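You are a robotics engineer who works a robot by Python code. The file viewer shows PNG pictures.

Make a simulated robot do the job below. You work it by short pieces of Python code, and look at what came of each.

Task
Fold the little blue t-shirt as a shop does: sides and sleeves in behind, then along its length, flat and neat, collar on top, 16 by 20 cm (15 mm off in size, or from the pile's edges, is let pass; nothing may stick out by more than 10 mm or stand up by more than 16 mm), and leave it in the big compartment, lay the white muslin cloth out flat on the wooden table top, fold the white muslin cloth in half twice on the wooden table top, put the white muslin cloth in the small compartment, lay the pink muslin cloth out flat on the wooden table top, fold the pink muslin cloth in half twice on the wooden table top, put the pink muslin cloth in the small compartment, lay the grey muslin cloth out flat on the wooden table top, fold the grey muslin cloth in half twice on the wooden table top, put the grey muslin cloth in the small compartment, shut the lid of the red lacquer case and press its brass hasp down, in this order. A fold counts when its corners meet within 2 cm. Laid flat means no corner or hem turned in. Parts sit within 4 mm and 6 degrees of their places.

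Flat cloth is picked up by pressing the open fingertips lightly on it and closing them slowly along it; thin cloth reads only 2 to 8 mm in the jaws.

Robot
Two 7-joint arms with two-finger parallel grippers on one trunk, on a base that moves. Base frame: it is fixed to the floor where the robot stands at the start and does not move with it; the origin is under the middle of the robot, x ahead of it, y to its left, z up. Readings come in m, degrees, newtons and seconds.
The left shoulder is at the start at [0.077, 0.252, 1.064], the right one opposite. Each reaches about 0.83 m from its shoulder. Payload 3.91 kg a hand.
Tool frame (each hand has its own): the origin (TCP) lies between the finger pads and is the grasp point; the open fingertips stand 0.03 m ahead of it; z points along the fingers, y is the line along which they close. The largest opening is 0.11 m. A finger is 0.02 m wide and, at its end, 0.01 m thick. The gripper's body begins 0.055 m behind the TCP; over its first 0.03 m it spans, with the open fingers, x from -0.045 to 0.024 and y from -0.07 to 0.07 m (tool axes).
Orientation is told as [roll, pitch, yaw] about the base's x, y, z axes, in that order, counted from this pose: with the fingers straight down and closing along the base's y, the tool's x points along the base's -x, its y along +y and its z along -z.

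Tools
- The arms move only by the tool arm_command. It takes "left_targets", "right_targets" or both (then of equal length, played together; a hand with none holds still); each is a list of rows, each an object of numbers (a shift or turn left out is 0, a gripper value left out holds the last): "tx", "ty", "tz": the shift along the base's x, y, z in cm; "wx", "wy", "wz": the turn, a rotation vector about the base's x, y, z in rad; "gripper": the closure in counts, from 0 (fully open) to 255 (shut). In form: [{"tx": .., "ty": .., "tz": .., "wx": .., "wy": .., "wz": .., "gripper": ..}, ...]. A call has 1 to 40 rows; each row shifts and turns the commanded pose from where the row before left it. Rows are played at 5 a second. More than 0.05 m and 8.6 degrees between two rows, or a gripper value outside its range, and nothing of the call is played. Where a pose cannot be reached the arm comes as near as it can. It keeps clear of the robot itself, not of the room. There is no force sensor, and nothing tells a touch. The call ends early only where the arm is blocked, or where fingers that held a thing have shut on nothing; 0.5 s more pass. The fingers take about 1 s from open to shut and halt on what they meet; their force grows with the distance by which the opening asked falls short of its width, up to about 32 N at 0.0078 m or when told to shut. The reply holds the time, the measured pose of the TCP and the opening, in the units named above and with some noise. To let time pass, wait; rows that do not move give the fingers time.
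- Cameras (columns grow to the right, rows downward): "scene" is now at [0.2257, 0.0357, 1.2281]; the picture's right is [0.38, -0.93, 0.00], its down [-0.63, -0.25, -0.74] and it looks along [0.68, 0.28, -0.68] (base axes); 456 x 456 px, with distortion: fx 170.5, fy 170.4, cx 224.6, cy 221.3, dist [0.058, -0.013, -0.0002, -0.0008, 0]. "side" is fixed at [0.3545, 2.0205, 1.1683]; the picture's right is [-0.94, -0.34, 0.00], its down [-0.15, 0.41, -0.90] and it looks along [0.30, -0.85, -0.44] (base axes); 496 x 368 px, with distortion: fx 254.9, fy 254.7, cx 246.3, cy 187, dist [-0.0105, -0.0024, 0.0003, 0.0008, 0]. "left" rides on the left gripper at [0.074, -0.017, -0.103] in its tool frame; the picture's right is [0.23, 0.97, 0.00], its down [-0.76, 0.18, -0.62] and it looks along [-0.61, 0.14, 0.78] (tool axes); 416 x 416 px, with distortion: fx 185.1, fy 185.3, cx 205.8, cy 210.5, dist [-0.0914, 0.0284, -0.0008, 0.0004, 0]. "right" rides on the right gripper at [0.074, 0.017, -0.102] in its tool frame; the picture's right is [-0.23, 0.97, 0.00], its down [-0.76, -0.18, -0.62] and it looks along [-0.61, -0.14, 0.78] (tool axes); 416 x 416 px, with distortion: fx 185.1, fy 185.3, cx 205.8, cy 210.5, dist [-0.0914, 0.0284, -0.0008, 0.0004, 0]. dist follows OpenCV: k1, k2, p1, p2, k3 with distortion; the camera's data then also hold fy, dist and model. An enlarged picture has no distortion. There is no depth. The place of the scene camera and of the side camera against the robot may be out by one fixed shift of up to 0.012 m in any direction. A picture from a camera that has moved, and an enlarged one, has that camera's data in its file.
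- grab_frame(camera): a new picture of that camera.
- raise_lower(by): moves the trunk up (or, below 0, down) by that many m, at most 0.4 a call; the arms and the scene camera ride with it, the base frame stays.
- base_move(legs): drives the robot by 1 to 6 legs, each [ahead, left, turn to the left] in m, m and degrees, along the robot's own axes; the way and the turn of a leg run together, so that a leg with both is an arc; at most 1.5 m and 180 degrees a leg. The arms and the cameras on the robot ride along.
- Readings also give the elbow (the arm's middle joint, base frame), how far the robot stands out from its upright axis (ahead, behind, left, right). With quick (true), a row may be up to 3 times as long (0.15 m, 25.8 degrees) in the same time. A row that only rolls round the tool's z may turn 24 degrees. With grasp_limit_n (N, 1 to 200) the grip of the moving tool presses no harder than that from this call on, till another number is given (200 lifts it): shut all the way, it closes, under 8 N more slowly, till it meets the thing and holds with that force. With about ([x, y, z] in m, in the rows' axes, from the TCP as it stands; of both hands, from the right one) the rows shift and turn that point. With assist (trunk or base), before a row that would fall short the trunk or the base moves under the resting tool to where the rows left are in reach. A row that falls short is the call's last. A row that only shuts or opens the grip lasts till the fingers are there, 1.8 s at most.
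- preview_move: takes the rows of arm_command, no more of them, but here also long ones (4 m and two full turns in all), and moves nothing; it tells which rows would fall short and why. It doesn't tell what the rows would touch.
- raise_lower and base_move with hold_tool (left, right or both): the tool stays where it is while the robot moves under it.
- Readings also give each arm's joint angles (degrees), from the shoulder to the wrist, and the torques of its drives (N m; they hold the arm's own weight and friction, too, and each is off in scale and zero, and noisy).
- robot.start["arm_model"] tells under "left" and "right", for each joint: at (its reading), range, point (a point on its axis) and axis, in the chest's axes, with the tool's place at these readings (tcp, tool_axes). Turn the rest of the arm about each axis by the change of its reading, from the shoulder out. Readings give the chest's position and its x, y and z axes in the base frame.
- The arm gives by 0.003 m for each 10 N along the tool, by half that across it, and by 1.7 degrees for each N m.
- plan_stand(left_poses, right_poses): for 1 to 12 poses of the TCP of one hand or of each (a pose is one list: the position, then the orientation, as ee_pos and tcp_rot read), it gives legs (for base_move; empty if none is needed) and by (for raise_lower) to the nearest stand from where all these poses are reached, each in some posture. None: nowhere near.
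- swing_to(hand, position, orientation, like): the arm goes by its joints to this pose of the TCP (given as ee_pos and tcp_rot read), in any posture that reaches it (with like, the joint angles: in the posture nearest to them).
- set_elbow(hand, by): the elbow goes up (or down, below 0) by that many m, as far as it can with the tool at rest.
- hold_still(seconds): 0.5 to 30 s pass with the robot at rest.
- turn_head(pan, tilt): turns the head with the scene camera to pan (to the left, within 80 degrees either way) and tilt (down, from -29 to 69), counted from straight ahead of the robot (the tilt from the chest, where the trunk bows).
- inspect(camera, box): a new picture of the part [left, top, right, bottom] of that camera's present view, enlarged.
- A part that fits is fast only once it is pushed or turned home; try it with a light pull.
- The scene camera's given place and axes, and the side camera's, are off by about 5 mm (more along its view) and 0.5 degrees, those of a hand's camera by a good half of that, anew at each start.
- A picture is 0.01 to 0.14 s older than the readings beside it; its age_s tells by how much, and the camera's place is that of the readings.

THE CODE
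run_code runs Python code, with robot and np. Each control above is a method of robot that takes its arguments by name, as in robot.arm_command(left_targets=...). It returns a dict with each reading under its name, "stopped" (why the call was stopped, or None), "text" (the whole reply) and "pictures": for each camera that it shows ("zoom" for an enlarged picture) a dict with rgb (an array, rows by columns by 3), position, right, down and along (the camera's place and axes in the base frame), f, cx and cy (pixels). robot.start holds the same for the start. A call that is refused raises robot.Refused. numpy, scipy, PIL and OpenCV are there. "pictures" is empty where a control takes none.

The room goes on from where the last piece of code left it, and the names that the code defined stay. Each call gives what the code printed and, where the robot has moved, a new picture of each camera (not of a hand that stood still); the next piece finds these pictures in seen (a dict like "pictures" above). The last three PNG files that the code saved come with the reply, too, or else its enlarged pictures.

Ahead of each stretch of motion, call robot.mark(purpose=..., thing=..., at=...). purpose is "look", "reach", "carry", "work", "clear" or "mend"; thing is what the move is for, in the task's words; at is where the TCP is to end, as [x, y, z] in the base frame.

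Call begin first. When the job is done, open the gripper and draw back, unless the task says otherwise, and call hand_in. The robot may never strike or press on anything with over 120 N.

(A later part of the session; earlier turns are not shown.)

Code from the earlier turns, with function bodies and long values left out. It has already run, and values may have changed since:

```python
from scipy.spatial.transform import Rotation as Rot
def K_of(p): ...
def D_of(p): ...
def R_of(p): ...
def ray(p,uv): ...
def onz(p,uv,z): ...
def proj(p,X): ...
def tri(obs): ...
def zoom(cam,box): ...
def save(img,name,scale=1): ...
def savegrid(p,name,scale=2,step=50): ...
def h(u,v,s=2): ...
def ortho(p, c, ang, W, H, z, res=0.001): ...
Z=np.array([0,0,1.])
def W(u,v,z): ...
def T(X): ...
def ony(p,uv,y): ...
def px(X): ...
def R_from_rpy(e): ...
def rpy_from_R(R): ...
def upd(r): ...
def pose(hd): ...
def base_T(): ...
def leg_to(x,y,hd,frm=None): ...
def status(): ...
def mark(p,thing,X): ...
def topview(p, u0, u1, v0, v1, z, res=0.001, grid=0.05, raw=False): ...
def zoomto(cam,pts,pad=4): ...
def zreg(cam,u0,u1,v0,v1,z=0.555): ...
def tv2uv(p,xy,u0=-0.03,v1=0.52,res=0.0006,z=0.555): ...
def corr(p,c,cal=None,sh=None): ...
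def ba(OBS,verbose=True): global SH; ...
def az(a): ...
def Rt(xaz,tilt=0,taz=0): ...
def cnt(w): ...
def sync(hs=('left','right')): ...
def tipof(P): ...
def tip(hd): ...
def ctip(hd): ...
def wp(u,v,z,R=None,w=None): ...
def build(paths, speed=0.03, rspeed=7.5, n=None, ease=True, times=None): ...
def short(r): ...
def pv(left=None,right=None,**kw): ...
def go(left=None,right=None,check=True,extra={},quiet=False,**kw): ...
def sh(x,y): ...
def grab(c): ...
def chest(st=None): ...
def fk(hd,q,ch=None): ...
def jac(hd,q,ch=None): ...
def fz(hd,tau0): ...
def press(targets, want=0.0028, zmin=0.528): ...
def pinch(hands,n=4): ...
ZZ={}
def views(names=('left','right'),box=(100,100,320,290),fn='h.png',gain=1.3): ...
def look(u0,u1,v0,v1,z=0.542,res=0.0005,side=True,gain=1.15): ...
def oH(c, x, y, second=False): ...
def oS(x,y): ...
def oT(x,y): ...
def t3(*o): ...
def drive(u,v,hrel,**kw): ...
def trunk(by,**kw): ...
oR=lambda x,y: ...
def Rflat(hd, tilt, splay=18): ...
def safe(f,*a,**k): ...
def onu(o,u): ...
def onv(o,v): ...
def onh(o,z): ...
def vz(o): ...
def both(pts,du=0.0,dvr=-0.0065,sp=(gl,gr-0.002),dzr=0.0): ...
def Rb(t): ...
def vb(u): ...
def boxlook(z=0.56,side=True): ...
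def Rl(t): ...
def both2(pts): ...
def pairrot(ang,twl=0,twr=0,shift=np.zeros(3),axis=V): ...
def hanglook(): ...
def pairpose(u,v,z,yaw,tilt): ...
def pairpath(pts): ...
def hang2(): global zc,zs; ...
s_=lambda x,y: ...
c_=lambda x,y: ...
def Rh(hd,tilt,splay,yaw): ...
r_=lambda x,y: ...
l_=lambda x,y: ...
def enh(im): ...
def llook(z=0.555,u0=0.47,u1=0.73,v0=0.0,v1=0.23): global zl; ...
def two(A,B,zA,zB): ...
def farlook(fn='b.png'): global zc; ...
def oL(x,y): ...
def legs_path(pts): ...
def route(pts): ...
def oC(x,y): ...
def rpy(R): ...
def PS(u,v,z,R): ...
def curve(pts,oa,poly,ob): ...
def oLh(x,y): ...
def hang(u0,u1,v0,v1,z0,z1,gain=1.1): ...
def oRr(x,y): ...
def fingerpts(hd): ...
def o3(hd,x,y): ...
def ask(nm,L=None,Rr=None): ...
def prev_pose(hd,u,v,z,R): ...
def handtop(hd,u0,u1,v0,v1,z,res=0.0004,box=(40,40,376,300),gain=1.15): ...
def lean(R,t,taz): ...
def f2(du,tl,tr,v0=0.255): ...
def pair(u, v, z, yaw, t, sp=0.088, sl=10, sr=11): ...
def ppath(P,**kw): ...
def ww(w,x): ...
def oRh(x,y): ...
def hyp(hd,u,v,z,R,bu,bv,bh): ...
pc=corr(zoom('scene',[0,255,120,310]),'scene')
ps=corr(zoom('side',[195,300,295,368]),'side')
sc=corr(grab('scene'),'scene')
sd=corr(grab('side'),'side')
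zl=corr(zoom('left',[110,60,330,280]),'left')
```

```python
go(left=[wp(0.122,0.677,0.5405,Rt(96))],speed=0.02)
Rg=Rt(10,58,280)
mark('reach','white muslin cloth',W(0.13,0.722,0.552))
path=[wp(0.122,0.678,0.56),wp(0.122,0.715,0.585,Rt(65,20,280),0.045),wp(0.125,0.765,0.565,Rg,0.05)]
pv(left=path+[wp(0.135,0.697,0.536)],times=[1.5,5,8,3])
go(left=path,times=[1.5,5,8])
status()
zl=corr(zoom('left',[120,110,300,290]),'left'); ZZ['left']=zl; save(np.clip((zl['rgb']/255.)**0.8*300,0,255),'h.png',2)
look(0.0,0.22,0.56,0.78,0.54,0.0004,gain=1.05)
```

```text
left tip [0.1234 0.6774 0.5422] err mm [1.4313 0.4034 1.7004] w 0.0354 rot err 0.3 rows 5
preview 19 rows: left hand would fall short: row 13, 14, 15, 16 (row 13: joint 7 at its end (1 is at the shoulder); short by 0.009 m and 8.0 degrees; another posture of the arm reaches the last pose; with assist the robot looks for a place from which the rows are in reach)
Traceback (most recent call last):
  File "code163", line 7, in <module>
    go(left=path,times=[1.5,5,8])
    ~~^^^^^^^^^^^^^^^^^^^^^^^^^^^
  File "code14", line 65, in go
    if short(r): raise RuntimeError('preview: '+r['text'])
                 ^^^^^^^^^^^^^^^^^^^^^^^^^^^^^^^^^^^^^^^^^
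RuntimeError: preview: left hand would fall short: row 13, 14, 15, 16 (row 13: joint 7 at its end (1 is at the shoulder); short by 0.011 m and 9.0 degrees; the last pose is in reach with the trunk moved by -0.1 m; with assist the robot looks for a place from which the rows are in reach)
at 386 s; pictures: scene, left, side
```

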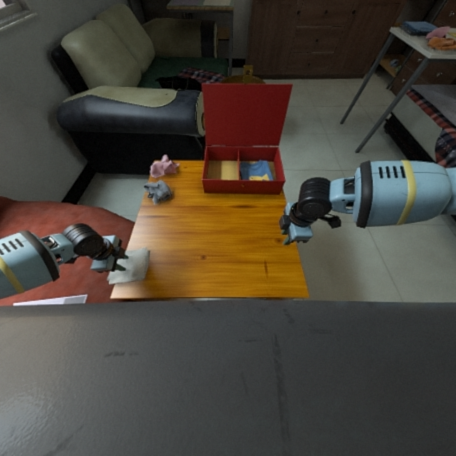

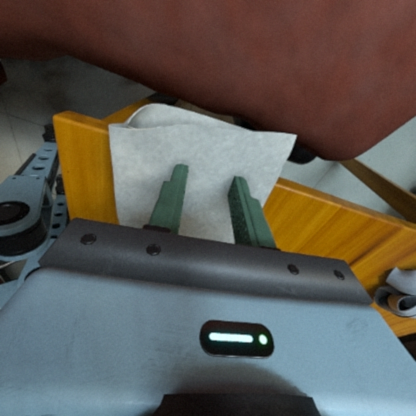

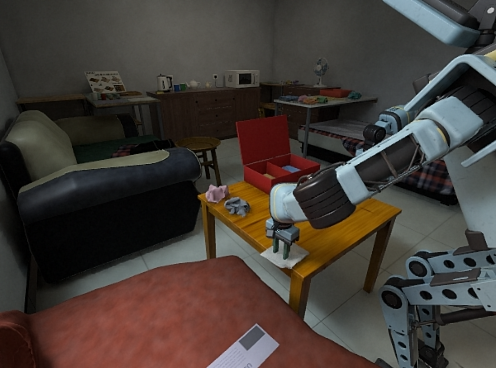

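```python
Rg=Rt(192,57,282)
path=[wp(0.122,0.678,0.56),wp(0.122,0.712,0.585,Rt(135,20,282),0.045),wp(0.124,0.752,0.562,Rg,0.05)]
pv(left=path+[wp(0.135,0.697,0.536)],times=[1.5,5,8,3])
go(left=path,times=[1.5,5,8])
status()
zl=corr(zoom('left',[120,110,300,290]),'left'); ZZ['left']=zl; save(np.clip((zl['rgb']/255.)**0.8*300,0,255),'h.png',2)
look(0.0,0.22,0.56,0.78,0.54,0.0004,gain=1.05)
```

```text
preview 20 rows: every row is in reach
left tip [0.1243 0.7535 0.5617] err mm [ 0.2625  1.534  -0.2831] w 0.0484 rot err 0.14 rows 17
t 389.5 stopped None base [ -0.2929   0.2805 -89.3   ] chest [-0.2325  0.2796  1.0737] travel [-0.327, 0.188]
left [0.119  0.7781 0.5781] w 0.0484 q [58.7, 52.1, -51.7, 32.3, 138.3, -83.6, -41.6] elbow [-0.1041  0.7812  0.8718]
right [0.1701 0.0794 0.6898] w 0.0273 q [116.3, 41.3, -115.4, 107.4, 75.8, -63.6, -19.0] elbow [ 0.054  -0.1689  1.022 ]
at 389 s; pictures: scene, left, side, h.png, b.png, a.png
```

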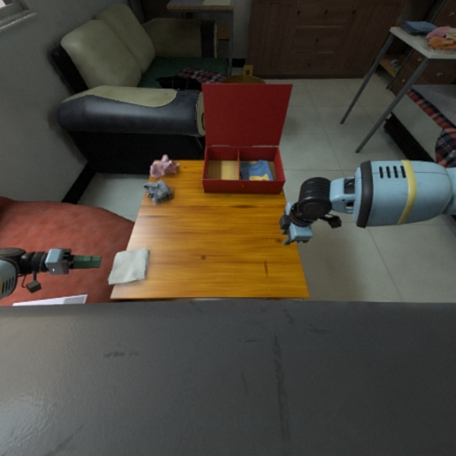

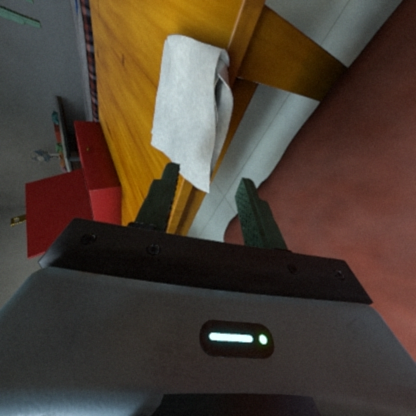

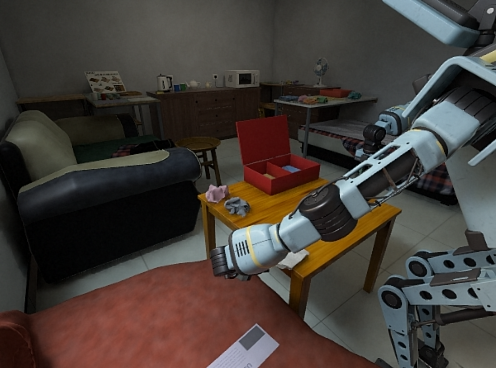

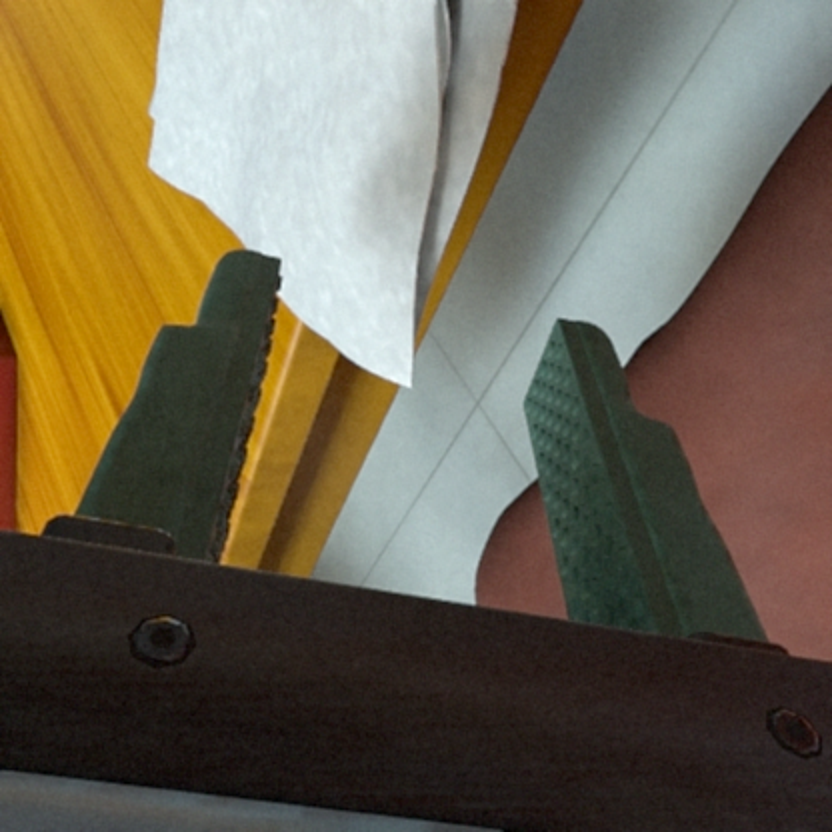

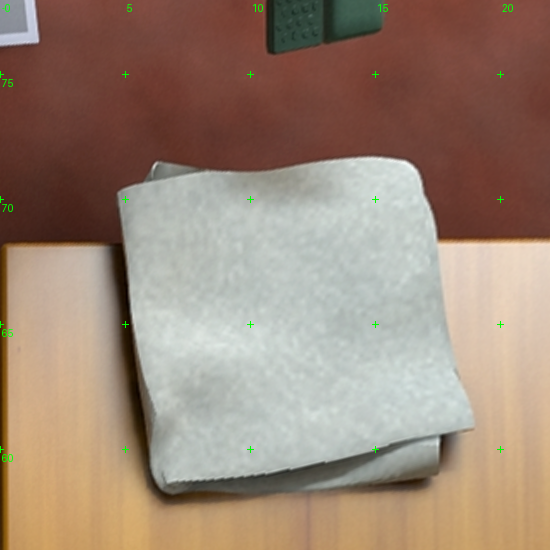

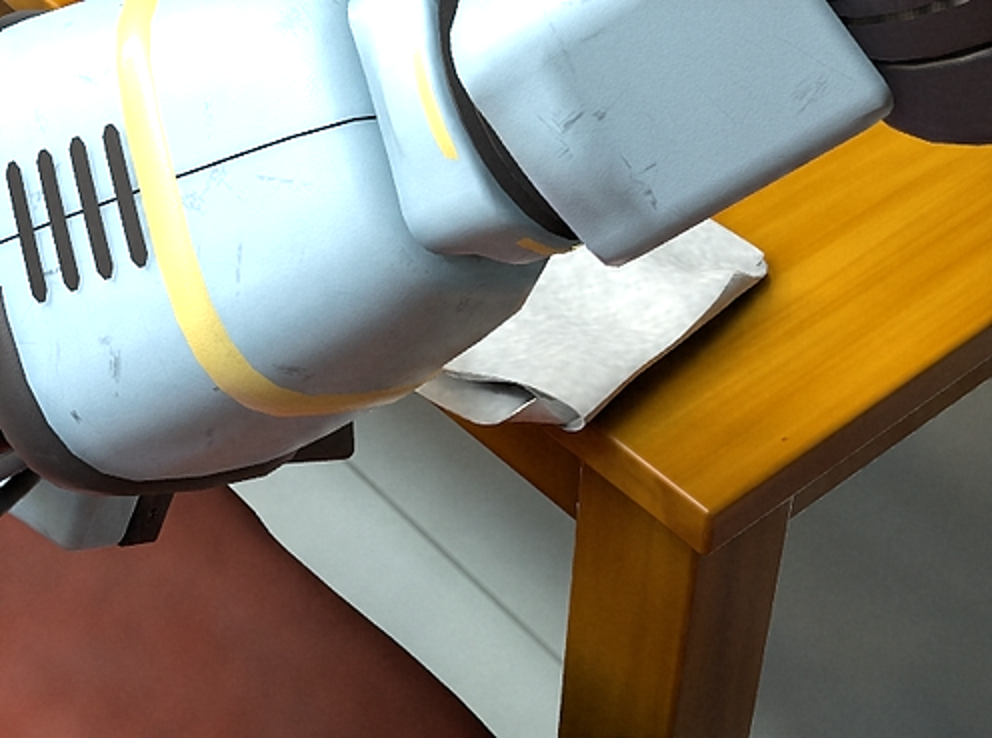

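```python
print('edge top',[onh(oLh(*p),0.538).round(4) for p in[(300,322),(222,560)]],'edge low',[onh(oLh(*p),0.518).round(4) for p in[(338,352),(262,568)]])
print('tip',[onu(oLh(411,387),u).round(4) for u in(0.162,0.168)])
print('L2 hem',[onu(oLh(*p),u).round(4) for p,u in[((430,290),0.14),((470,190),0.115),((505,50),0.085)]])
print('L4 hem',[onu(oLh(*p),u).round(4) for p,u in[((417,280),0.135),((435,170),0.11)]])
print(T(ZZ['left']['position']))
```

```text
edge top [array([0.184 , 0.6877, 0.538 ]), array([0.3103, 0.689 , 0.538 ])] edge low [array([0.2019, 0.685 , 0.518 ]), array([0.3237, 0.6905, 0.518 ])]
tip [array([0.162 , 0.7347, 0.5357]), array([0.168 , 0.73  , 0.5304])]
L2 hem [array([0.14  , 0.7248, 0.5338]), array([0.115 , 0.7219, 0.5328]), array([0.085 , 0.7225, 0.5405])]
L4 hem [array([0.135 , 0.7264, 0.5408]), array([0.11  , 0.7222, 0.5447])]
[0.032  0.8356 0.651 ]
at 389 s; pictures: none, as the robot has not moved
```

```python
mark('reach','white muslin cloth',W(0.133,0.718,0.559))
go(left=[wp(0.130,0.730,0.541),wp(0.138,0.690,0.539)],times=[2,3])
go(left=[wp(0.138,0.693,0.5425,None,0.0)],n=4,ease=False)
views(('left',),box=(130,100,290,260),gain=1.2,fn='b.png')
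mark('carry','white muslin cloth',W(0.22,0.50,0.76))
go(left=[wp(0.138,0.690,0.58,Rt(192,48,282)),wp(0.15,0.64,0.68,Rt(205,20,295)),wp(0.22,0.50,0.73,Rt(250,10,340))],times=[2.5,5,6])
ZZ['side']=corr(zoomto('side',[W(0.14,0.40,0.57),W(0.30,0.56,0.57),W(0.14,0.40,0.77),W(0.30,0.56,0.77)]),'side'); save(np.clip(ZZ['side']['rgb']*1.4,0,255),'a.png',2)
ZZ['scene']=corr(zoomto('scene',[W(0.19,0.40,0.59),W(0.26,0.56,0.59),W(0.19,0.40,0.76),W(0.26,0.56,0.76)]),'scene'); save(np.clip(ZZ['scene']['rgb']*1.4,0,255),'h.png',2)
```

```text
left tip [0.1381 0.6911 0.5385] err mm [ 0.0516  1.098  -0.483 ] w 0.0484 rot err 0.17 rows 7
left tip [0.1391 0.6927 0.5435] err mm [ 1.0695 -0.2978  1.0488] w 0.0047 rot err 0.24 rows 4
left tip [0.22   0.5011 0.7302] err mm [-0.0155  1.1317  0.1649] w 0.0036 rot err 0.33 rows 15
at 396 s; pictures: scene, left, side, b.png, a.png, h.png
```

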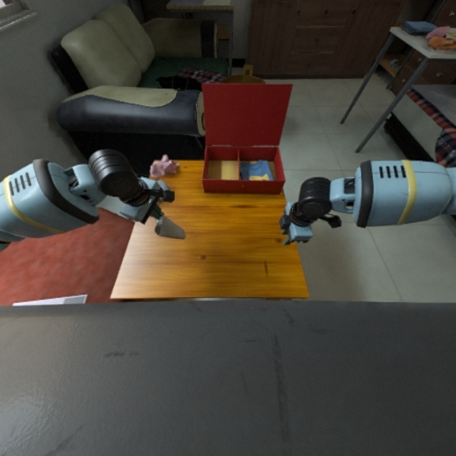

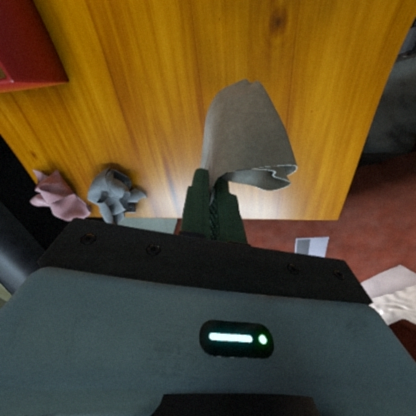

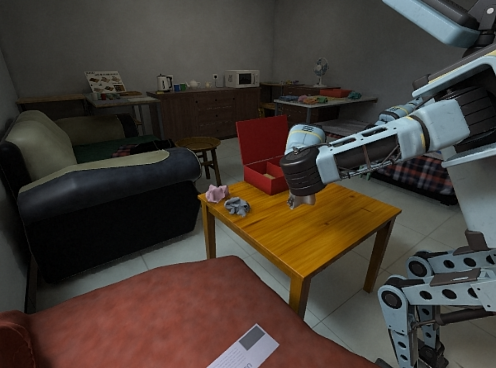

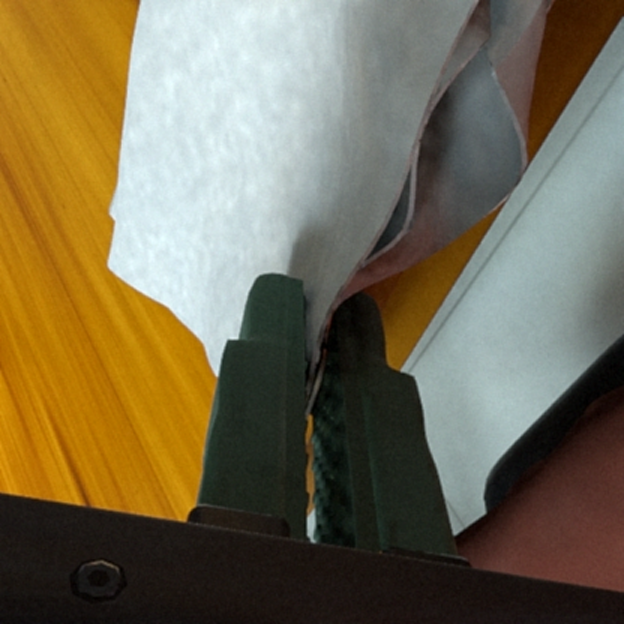

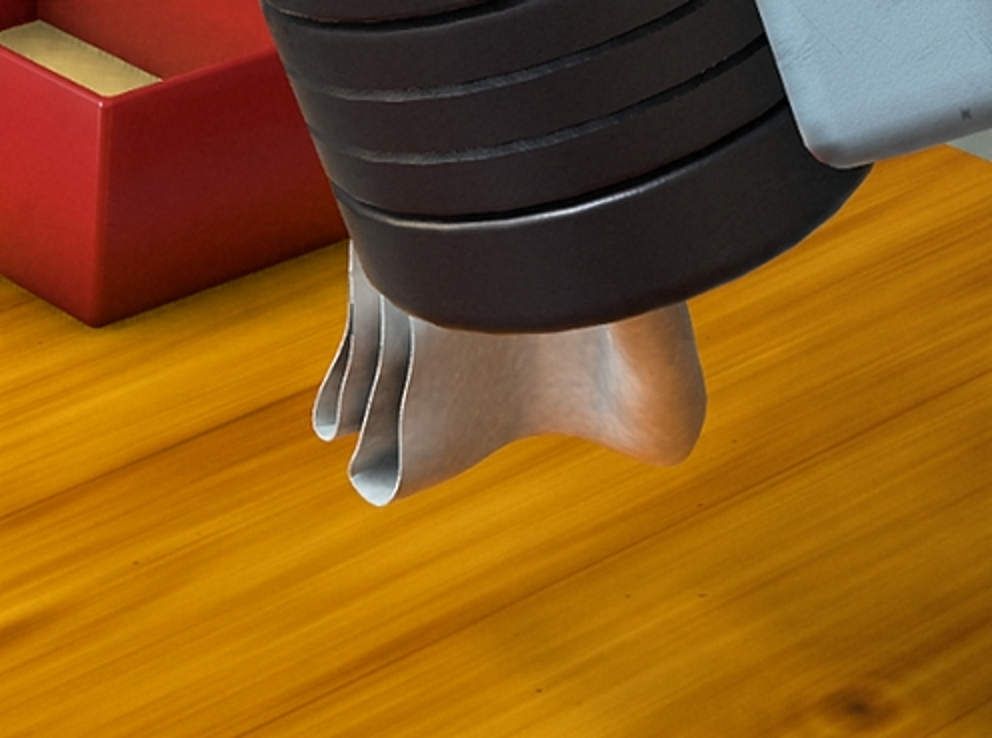

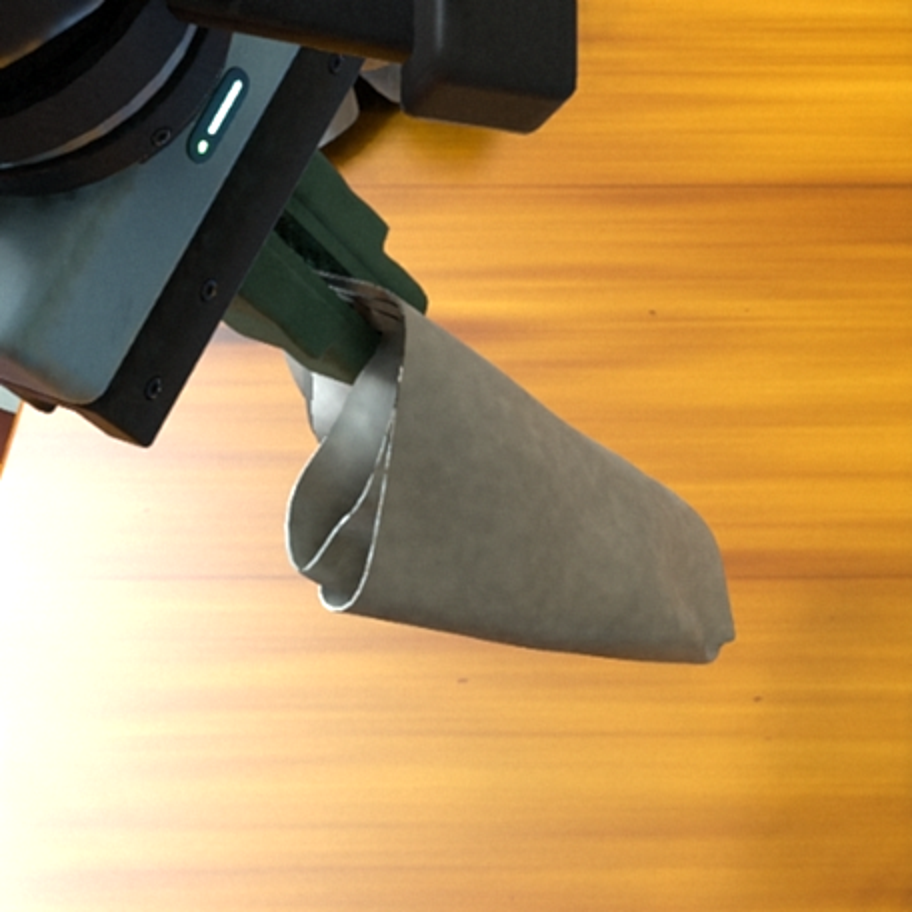

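```python
mark('carry','white muslin cloth',W(0.28,0.45,0.77))
go(left=[wp(0.24,0.48,0.74,Rt(170,0,0)),wp(0.29,0.45,0.745,Rt(90,20,0))],rspeed=12)
ZZ['side']=corr(zoomto('side',[W(0.22,0.38,0.59),W(0.38,0.54,0.59),W(0.22,0.38,0.79),W(0.38,0.54,0.79)]),'side'); save(np.clip(ZZ['side']['rgb']*1.4,0,255),'a.png',2)
ZZ['scene']=corr(zoomto('scene',[W(0.26,0.39,0.63),W(0.34,0.52,0.63),W(0.26,0.39,0.79),W(0.34,0.52,0.79)]),'scene'); save(np.clip(ZZ['scene']['rgb']*1.5,0,255),'h.png',2)
```

```text
left tip [0.2905 0.4506 0.7442] err mm [ 0.4856  0.563  -0.8264] w 0.0036 rot err 0.3 rows 21
at 401 s; pictures: scene, left, side, a.png, h.png
```

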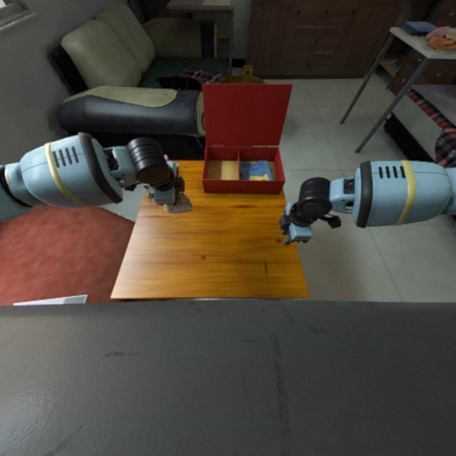

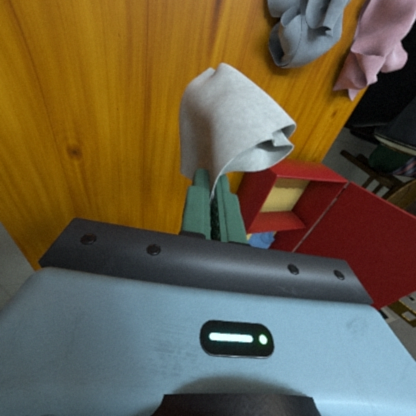

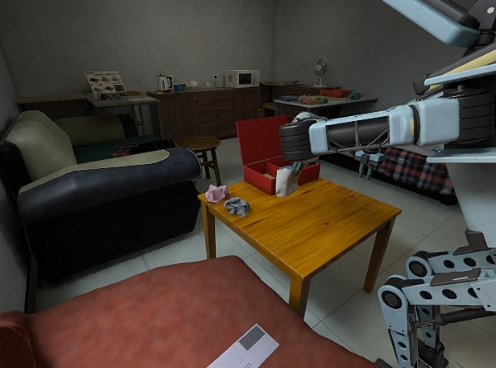

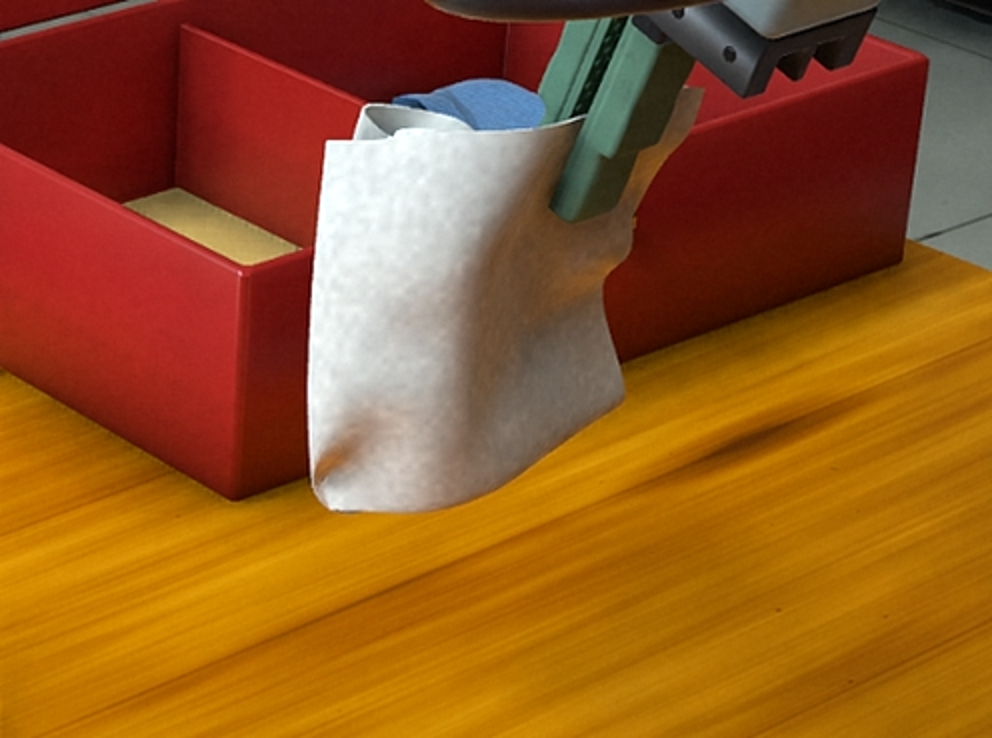

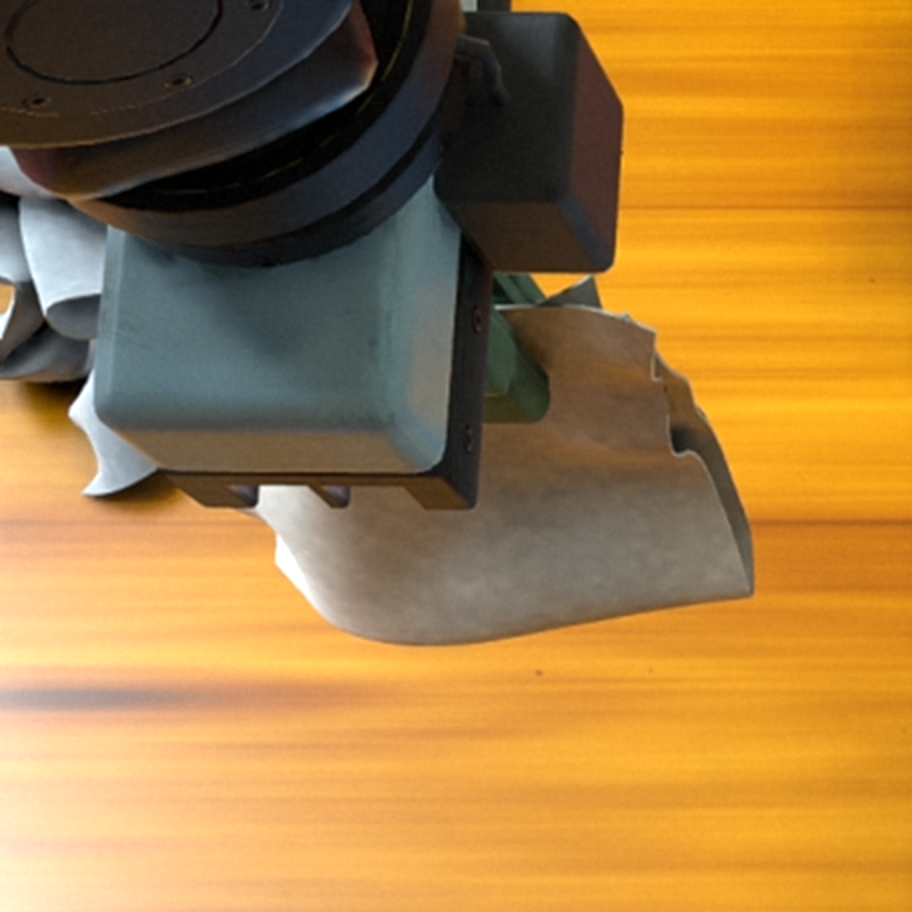

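```python
c=W(0.285,0.42,0.765)
x,y=proj(corr(grab('scene'),'scene'),c); print(x,y)
ZZ['scene']=corr(zoom('scene',[x-14,y-14,x+14,y+14]),'scene'); save(np.clip(ZZ['scene']['rgb']*1.7,0,255),'h.png',1.6)
pr=corr(grab('right'),'right'); print(proj(pr,c))
x,y=proj(corr(grab('side'),'side'),c)
ZZ['side']=corr(zoom('side',[x-16,y-12,x+16,y+12]),'side'); save(np.clip(ZZ['side']['rgb']*1.7,0,255),'a.png',1.6)
```

```text
184.6588018470926 192.80865317982366
[184.3673 398.0897]
at 401 s; pictures: h.png, a.png
```

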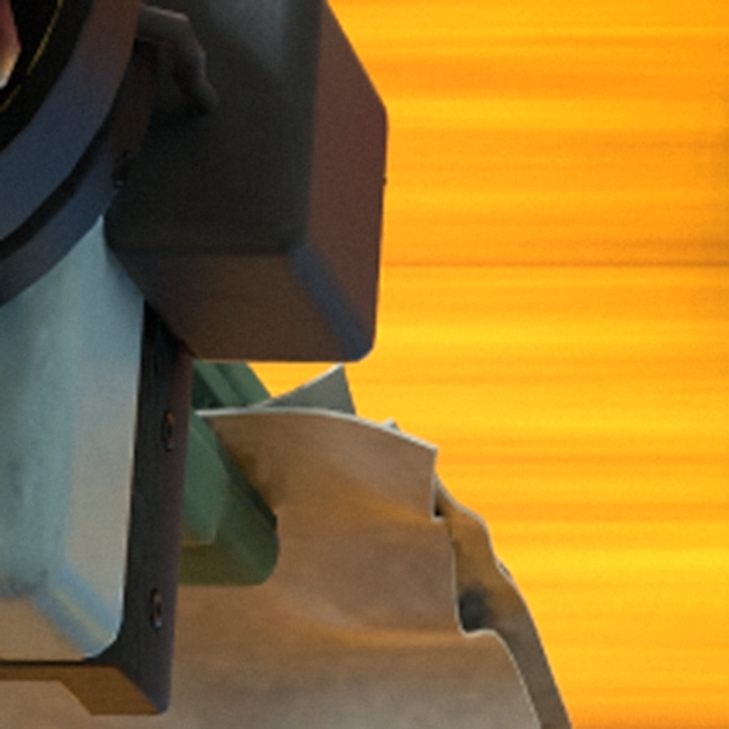

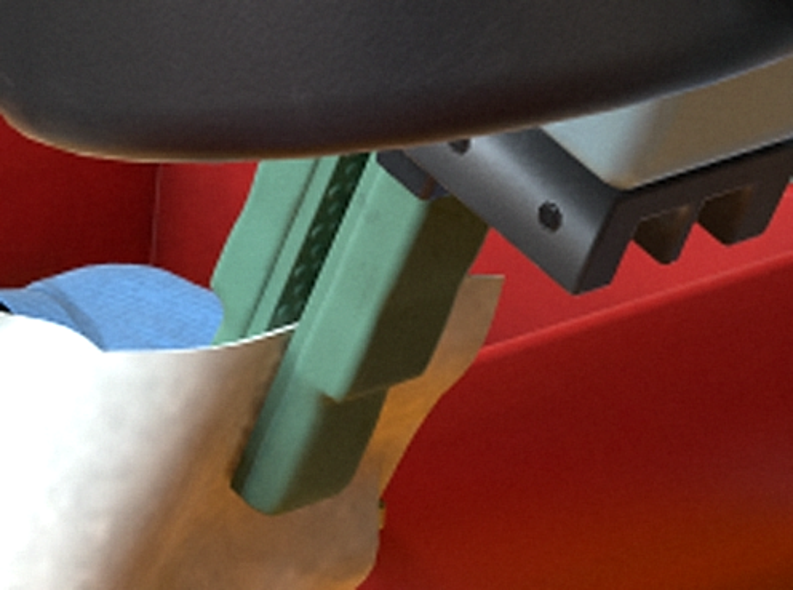

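```python
mark('carry','white muslin cloth',W(0.32,0.47,0.76))
go(left=[wp(0.34,0.48,0.745,Rt(80,55,350))],rspeed=7)
c=W(0.32,0.45,0.76)
x,y=proj(corr(grab('scene'),'scene'),c)
ZZ['scene']=corr(zoom('scene',[x-22,y-22,x+22,y+22]),'scene'); save(np.clip(ZZ['scene']['rgb']*1.5,0,255),'h.png',2)
x,y=proj(corr(grab('side'),'side'),c)
ZZ['side']=corr(zoom('side',[x-30,y-14,x+20,y+36]),'side'); save(np.clip(ZZ['side']['rgb']*1.4,0,255),'a.png',2)
```

```text
left tip [0.3403 0.4806 0.7442] err mm [ 0.3443  0.5911 -0.7502] w 0.0036 rot err 0.1 rows 7
at 403 s; pictures: scene, left, side, h.png, a.png
```

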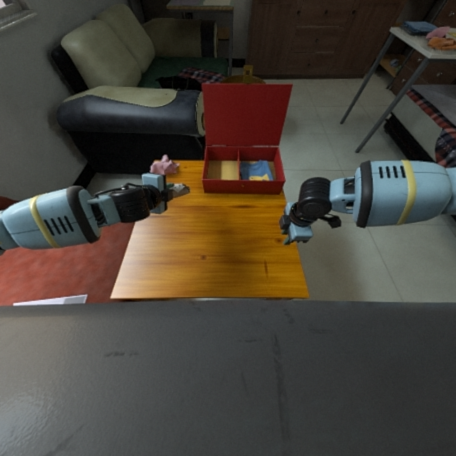

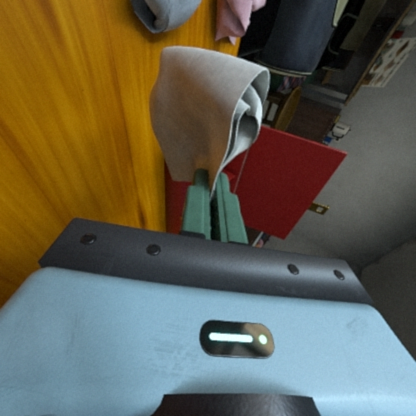

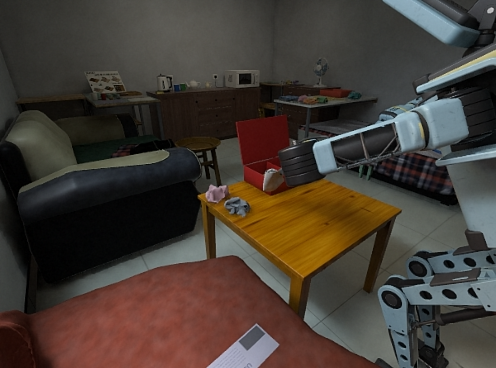

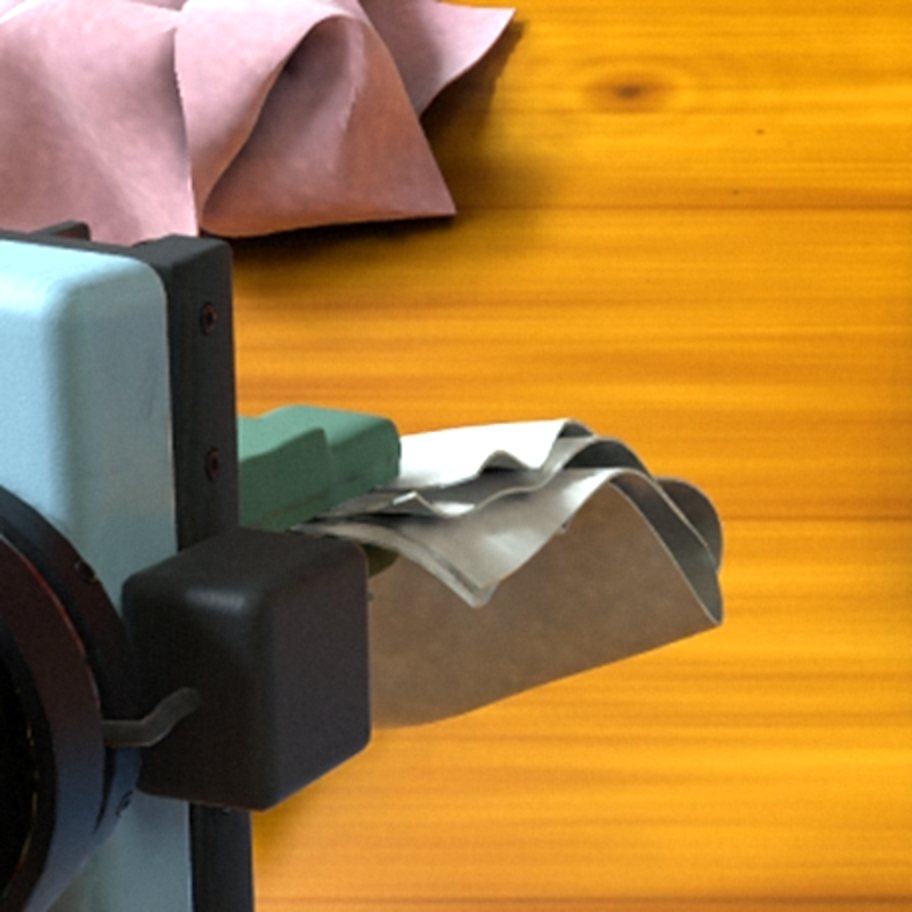

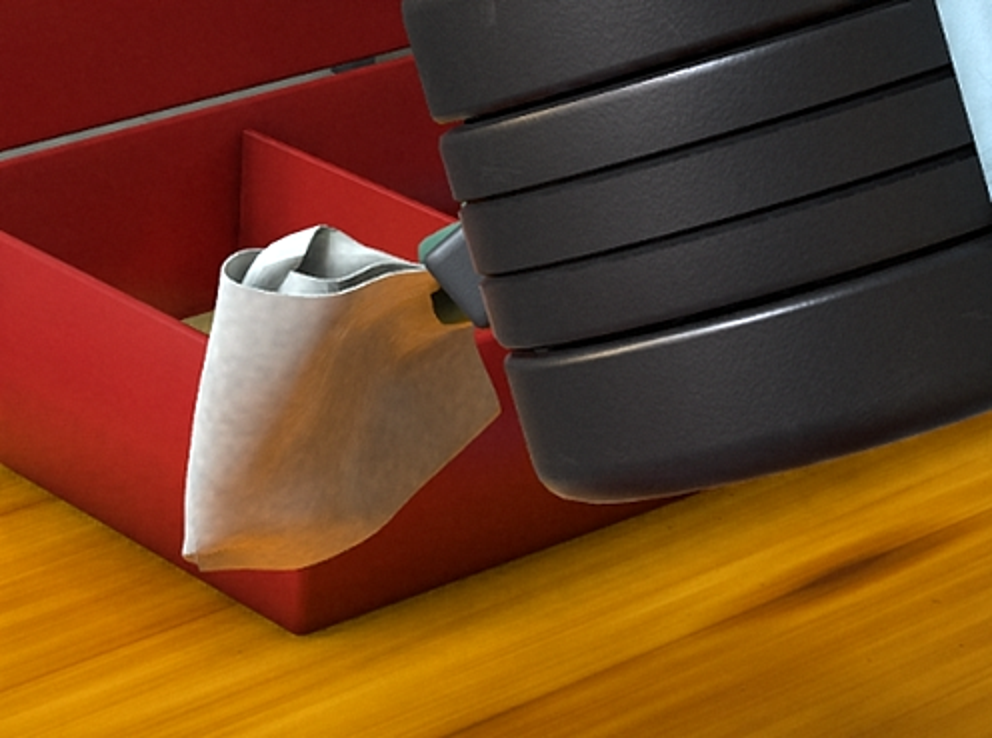

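```python
import inspect as _i
status()
```

```text
t 403.2 stopped None base [ -0.2929   0.2805 -89.3   ] chest [-0.2324  0.2796  1.074 ] travel [-0.327, 0.188]
left [0.3162 0.4849 0.7615] w 0.0036 q [94.3, 47.8, -88.7, 107.5, 11.1, -51.6, -12.6] elbow [-0.0031  0.7607  0.9489]
right [0.1702 0.0792 0.6899] w 0.0273 q [116.2, 41.2, -115.4, 107.3, 75.8, -63.6, -19.0] elbow [ 0.0542 -0.1688  1.0233]
at 403 s; pictures: none, as the robot has not moved
```

```python
import dis
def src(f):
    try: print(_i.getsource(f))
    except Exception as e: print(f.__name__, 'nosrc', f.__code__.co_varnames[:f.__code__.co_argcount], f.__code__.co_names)
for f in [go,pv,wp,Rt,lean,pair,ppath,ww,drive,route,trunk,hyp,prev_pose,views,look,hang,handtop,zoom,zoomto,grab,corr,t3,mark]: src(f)
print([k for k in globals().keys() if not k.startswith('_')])
```

```text
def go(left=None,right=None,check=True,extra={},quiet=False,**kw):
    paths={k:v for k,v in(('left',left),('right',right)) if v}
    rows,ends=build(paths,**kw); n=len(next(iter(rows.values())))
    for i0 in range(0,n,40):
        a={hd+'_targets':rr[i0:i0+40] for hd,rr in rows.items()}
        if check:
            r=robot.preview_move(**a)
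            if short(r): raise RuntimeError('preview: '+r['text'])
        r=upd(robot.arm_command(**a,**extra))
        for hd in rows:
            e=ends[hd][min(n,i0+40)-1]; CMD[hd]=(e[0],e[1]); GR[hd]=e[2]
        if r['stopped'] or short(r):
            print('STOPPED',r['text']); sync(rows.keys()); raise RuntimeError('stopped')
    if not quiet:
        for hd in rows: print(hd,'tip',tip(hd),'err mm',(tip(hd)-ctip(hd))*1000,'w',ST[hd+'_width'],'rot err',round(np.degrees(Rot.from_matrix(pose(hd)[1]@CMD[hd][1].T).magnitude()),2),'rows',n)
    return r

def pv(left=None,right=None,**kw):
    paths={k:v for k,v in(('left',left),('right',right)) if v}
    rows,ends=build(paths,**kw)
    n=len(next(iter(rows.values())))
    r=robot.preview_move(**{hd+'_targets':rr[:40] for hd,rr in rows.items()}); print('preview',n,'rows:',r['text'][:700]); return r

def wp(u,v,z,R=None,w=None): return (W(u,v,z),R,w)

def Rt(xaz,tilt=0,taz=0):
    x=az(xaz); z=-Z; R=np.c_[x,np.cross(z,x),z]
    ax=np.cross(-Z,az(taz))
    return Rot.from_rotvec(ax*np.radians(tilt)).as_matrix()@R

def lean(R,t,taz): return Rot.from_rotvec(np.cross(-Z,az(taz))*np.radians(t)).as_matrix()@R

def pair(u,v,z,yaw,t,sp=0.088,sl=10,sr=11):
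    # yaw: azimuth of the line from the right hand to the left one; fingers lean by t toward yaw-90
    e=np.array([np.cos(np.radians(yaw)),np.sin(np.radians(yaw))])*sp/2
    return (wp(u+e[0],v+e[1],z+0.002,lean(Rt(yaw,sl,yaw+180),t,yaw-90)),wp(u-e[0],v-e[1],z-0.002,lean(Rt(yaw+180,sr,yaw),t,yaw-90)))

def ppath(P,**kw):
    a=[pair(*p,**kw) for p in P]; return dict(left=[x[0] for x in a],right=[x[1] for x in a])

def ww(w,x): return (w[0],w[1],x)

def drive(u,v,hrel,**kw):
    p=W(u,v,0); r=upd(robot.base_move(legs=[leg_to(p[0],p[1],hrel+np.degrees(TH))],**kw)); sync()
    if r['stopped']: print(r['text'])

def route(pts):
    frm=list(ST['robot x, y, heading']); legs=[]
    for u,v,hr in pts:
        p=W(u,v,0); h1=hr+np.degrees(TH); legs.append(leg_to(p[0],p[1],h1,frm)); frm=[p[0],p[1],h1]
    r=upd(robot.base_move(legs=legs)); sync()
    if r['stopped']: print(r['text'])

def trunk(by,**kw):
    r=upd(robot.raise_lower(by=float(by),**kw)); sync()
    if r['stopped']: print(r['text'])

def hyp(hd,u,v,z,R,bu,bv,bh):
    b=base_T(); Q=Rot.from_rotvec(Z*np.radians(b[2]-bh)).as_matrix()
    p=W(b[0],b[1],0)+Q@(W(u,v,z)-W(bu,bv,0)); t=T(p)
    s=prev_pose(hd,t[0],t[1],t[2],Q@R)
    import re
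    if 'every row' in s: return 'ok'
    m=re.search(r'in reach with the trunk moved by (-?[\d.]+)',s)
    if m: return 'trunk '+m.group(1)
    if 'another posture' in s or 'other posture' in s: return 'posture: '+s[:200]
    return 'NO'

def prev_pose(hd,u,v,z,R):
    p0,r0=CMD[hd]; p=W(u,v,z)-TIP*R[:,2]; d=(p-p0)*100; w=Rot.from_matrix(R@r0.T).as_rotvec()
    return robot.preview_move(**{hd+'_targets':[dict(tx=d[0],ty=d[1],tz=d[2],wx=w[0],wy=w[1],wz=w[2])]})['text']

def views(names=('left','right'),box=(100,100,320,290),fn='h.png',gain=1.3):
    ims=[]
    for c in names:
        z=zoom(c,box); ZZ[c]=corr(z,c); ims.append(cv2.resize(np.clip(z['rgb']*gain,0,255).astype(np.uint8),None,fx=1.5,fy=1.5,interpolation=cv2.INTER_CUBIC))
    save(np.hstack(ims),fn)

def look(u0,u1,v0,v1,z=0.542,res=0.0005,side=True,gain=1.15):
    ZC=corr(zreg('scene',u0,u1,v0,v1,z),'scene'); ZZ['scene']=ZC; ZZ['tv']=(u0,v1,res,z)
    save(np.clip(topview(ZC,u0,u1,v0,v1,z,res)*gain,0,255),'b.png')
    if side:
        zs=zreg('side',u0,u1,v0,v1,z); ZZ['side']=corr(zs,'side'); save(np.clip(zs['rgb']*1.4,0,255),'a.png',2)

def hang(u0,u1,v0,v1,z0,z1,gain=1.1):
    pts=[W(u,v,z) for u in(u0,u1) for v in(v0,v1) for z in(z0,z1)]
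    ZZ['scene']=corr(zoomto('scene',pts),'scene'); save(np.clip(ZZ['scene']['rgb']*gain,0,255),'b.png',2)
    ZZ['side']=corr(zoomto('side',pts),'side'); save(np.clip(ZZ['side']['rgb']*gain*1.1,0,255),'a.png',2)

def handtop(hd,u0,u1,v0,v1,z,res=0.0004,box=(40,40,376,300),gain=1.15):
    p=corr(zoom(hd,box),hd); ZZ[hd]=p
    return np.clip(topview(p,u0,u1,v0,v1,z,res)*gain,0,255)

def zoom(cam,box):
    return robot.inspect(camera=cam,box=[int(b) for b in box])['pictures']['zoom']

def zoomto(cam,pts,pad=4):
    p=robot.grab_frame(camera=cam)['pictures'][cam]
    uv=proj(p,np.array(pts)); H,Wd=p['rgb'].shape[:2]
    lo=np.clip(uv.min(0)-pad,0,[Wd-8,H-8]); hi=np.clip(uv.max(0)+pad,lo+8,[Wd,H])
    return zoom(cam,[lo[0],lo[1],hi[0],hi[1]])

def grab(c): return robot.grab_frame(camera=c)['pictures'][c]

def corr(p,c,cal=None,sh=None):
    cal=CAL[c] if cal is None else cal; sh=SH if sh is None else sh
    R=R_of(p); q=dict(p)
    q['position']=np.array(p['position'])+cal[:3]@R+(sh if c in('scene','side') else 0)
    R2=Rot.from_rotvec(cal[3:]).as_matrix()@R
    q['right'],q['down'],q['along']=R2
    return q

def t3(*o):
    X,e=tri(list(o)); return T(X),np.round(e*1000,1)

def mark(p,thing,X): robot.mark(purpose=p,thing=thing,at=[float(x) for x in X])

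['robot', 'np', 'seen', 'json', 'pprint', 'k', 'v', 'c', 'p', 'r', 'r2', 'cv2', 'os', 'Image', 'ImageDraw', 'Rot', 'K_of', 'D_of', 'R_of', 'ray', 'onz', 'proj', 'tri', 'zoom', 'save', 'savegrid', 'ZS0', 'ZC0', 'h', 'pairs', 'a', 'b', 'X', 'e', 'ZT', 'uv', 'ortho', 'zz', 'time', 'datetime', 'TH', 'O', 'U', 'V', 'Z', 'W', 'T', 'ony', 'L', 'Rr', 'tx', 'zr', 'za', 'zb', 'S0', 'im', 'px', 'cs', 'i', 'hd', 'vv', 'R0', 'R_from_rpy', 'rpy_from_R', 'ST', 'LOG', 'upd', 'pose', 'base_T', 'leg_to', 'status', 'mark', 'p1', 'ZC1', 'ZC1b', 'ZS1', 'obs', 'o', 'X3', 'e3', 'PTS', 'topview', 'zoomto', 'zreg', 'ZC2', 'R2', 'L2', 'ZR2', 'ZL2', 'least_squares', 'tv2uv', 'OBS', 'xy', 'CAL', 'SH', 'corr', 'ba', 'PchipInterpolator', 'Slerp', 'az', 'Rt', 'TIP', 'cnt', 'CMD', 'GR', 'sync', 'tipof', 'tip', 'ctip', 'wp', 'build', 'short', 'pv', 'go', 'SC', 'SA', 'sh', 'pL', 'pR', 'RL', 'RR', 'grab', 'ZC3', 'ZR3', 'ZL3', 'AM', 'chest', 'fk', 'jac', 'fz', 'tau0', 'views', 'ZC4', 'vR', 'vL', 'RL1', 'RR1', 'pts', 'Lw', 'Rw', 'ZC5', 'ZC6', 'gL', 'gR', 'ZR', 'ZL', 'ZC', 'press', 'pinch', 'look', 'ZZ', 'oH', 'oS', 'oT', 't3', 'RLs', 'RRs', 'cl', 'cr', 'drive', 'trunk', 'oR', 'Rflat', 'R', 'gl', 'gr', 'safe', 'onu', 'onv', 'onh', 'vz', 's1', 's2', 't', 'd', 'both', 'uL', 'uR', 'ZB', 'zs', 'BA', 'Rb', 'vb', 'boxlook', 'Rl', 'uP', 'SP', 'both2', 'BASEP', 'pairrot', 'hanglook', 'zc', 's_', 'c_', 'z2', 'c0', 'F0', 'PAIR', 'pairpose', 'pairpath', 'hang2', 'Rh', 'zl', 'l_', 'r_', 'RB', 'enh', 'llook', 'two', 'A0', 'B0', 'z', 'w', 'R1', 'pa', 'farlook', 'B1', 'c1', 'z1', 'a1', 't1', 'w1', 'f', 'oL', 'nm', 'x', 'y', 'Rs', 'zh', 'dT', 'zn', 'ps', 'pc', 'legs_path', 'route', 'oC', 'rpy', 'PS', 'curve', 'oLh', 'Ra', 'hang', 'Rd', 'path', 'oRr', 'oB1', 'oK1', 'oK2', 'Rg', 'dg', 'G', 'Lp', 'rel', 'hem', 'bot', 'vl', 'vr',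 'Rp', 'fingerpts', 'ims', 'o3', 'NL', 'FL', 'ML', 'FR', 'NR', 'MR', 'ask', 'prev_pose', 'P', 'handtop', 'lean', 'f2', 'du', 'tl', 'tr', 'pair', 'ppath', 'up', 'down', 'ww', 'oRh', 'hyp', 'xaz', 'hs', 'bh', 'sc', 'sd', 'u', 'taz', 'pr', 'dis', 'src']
at 403 s; pictures: none, as the robot has not moved
```

```python
from PIL import Image
ps={c:robot.grab_frame(camera=c)['pictures'][c] for c in ['scene','side','left','right']}
im=Image.new('RGB',(1000,900))
im.paste(Image.fromarray(ps['scene']['rgb']),(0,0));im.paste(Image.fromarray(ps['side']['rgb']),(480,0));im.paste(Image.fromarray(ps['left']['rgb']),(0,470));im.paste(Image.fromarray(ps['right']['rgb']),(480,470))
im.save('all.png')
```

```text
at 403 s; pictures: all.png
```

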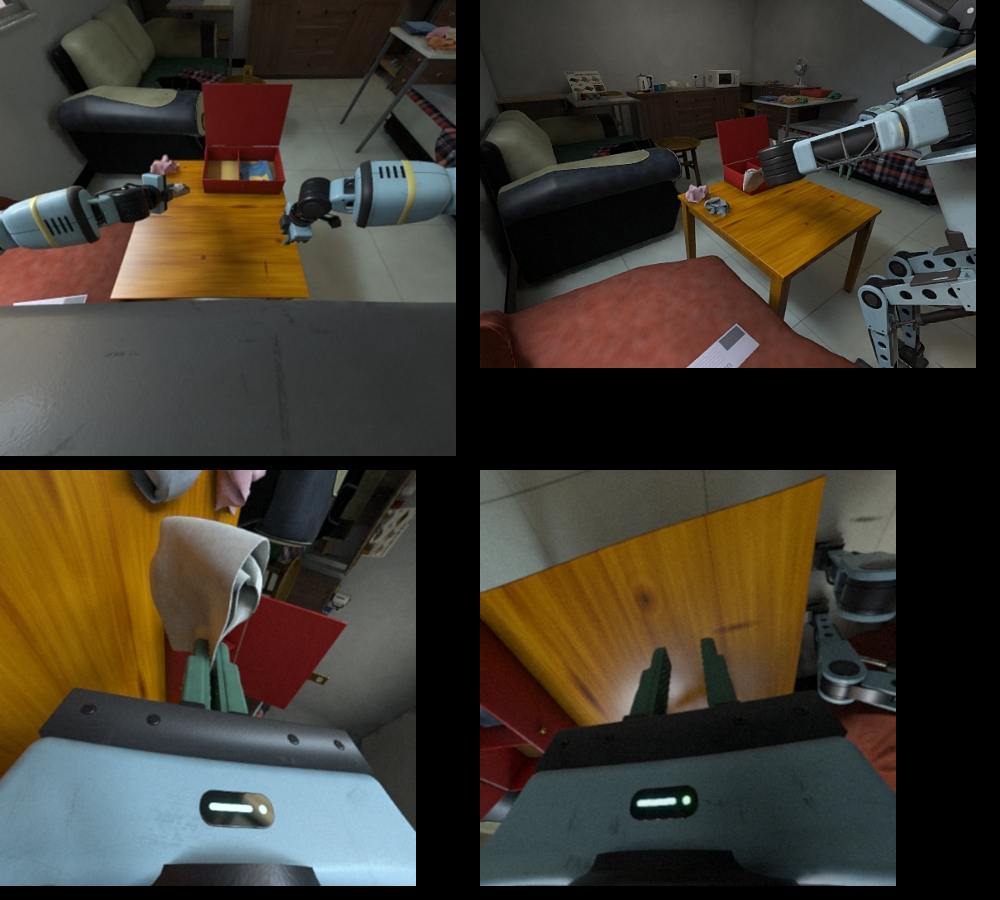

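```python
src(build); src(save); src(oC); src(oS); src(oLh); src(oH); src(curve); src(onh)
hang(0.28,0.45,0.42,0.60,0.62,0.80)
z=zoom('left',(120,30,300,230)); ZZ['left']=corr(z,'left'); save(np.clip(z['rgb']*1.2,0,255),'h.png',2)
```

```text
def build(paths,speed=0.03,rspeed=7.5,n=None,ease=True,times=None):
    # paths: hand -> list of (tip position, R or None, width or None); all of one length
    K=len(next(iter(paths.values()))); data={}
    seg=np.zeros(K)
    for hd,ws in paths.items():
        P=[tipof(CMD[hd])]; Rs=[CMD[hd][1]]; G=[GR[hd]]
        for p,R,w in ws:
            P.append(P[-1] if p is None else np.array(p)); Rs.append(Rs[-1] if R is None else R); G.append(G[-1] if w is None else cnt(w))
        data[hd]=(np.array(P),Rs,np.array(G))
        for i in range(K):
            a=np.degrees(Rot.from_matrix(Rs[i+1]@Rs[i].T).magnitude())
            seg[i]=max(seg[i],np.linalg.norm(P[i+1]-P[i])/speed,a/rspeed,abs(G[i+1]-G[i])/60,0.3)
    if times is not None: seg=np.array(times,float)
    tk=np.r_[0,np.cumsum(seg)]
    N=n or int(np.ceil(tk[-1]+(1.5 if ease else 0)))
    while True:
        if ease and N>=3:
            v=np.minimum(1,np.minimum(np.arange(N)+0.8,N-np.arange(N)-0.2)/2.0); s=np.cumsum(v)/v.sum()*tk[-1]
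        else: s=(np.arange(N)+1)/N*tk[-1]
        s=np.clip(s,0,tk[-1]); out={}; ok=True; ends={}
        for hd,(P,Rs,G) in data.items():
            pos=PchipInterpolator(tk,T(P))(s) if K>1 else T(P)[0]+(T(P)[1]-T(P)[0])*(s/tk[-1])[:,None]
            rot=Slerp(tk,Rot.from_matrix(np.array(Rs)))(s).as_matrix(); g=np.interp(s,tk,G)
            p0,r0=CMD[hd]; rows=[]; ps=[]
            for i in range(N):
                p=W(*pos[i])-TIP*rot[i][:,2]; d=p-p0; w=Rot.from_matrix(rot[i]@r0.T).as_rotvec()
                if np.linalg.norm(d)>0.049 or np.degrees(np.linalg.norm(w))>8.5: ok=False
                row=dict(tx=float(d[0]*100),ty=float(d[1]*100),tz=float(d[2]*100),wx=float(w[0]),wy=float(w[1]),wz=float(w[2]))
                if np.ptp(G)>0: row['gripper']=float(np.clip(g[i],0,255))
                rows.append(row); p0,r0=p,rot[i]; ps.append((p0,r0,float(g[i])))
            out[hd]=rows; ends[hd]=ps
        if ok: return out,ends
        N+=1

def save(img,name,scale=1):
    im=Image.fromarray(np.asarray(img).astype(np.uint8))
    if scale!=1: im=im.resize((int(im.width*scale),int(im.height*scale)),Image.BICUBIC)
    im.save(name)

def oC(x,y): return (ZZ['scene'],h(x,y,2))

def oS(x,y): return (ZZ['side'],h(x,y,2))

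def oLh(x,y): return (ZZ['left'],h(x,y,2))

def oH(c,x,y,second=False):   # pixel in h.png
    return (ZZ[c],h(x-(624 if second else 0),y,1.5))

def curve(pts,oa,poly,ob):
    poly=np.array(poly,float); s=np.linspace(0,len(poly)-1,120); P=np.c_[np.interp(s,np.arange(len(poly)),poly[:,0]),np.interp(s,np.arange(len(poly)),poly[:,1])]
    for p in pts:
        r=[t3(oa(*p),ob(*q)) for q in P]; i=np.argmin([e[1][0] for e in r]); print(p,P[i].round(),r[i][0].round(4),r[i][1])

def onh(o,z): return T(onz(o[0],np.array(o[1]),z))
at 403 s; pictures: b.png, a.png, h.png
```

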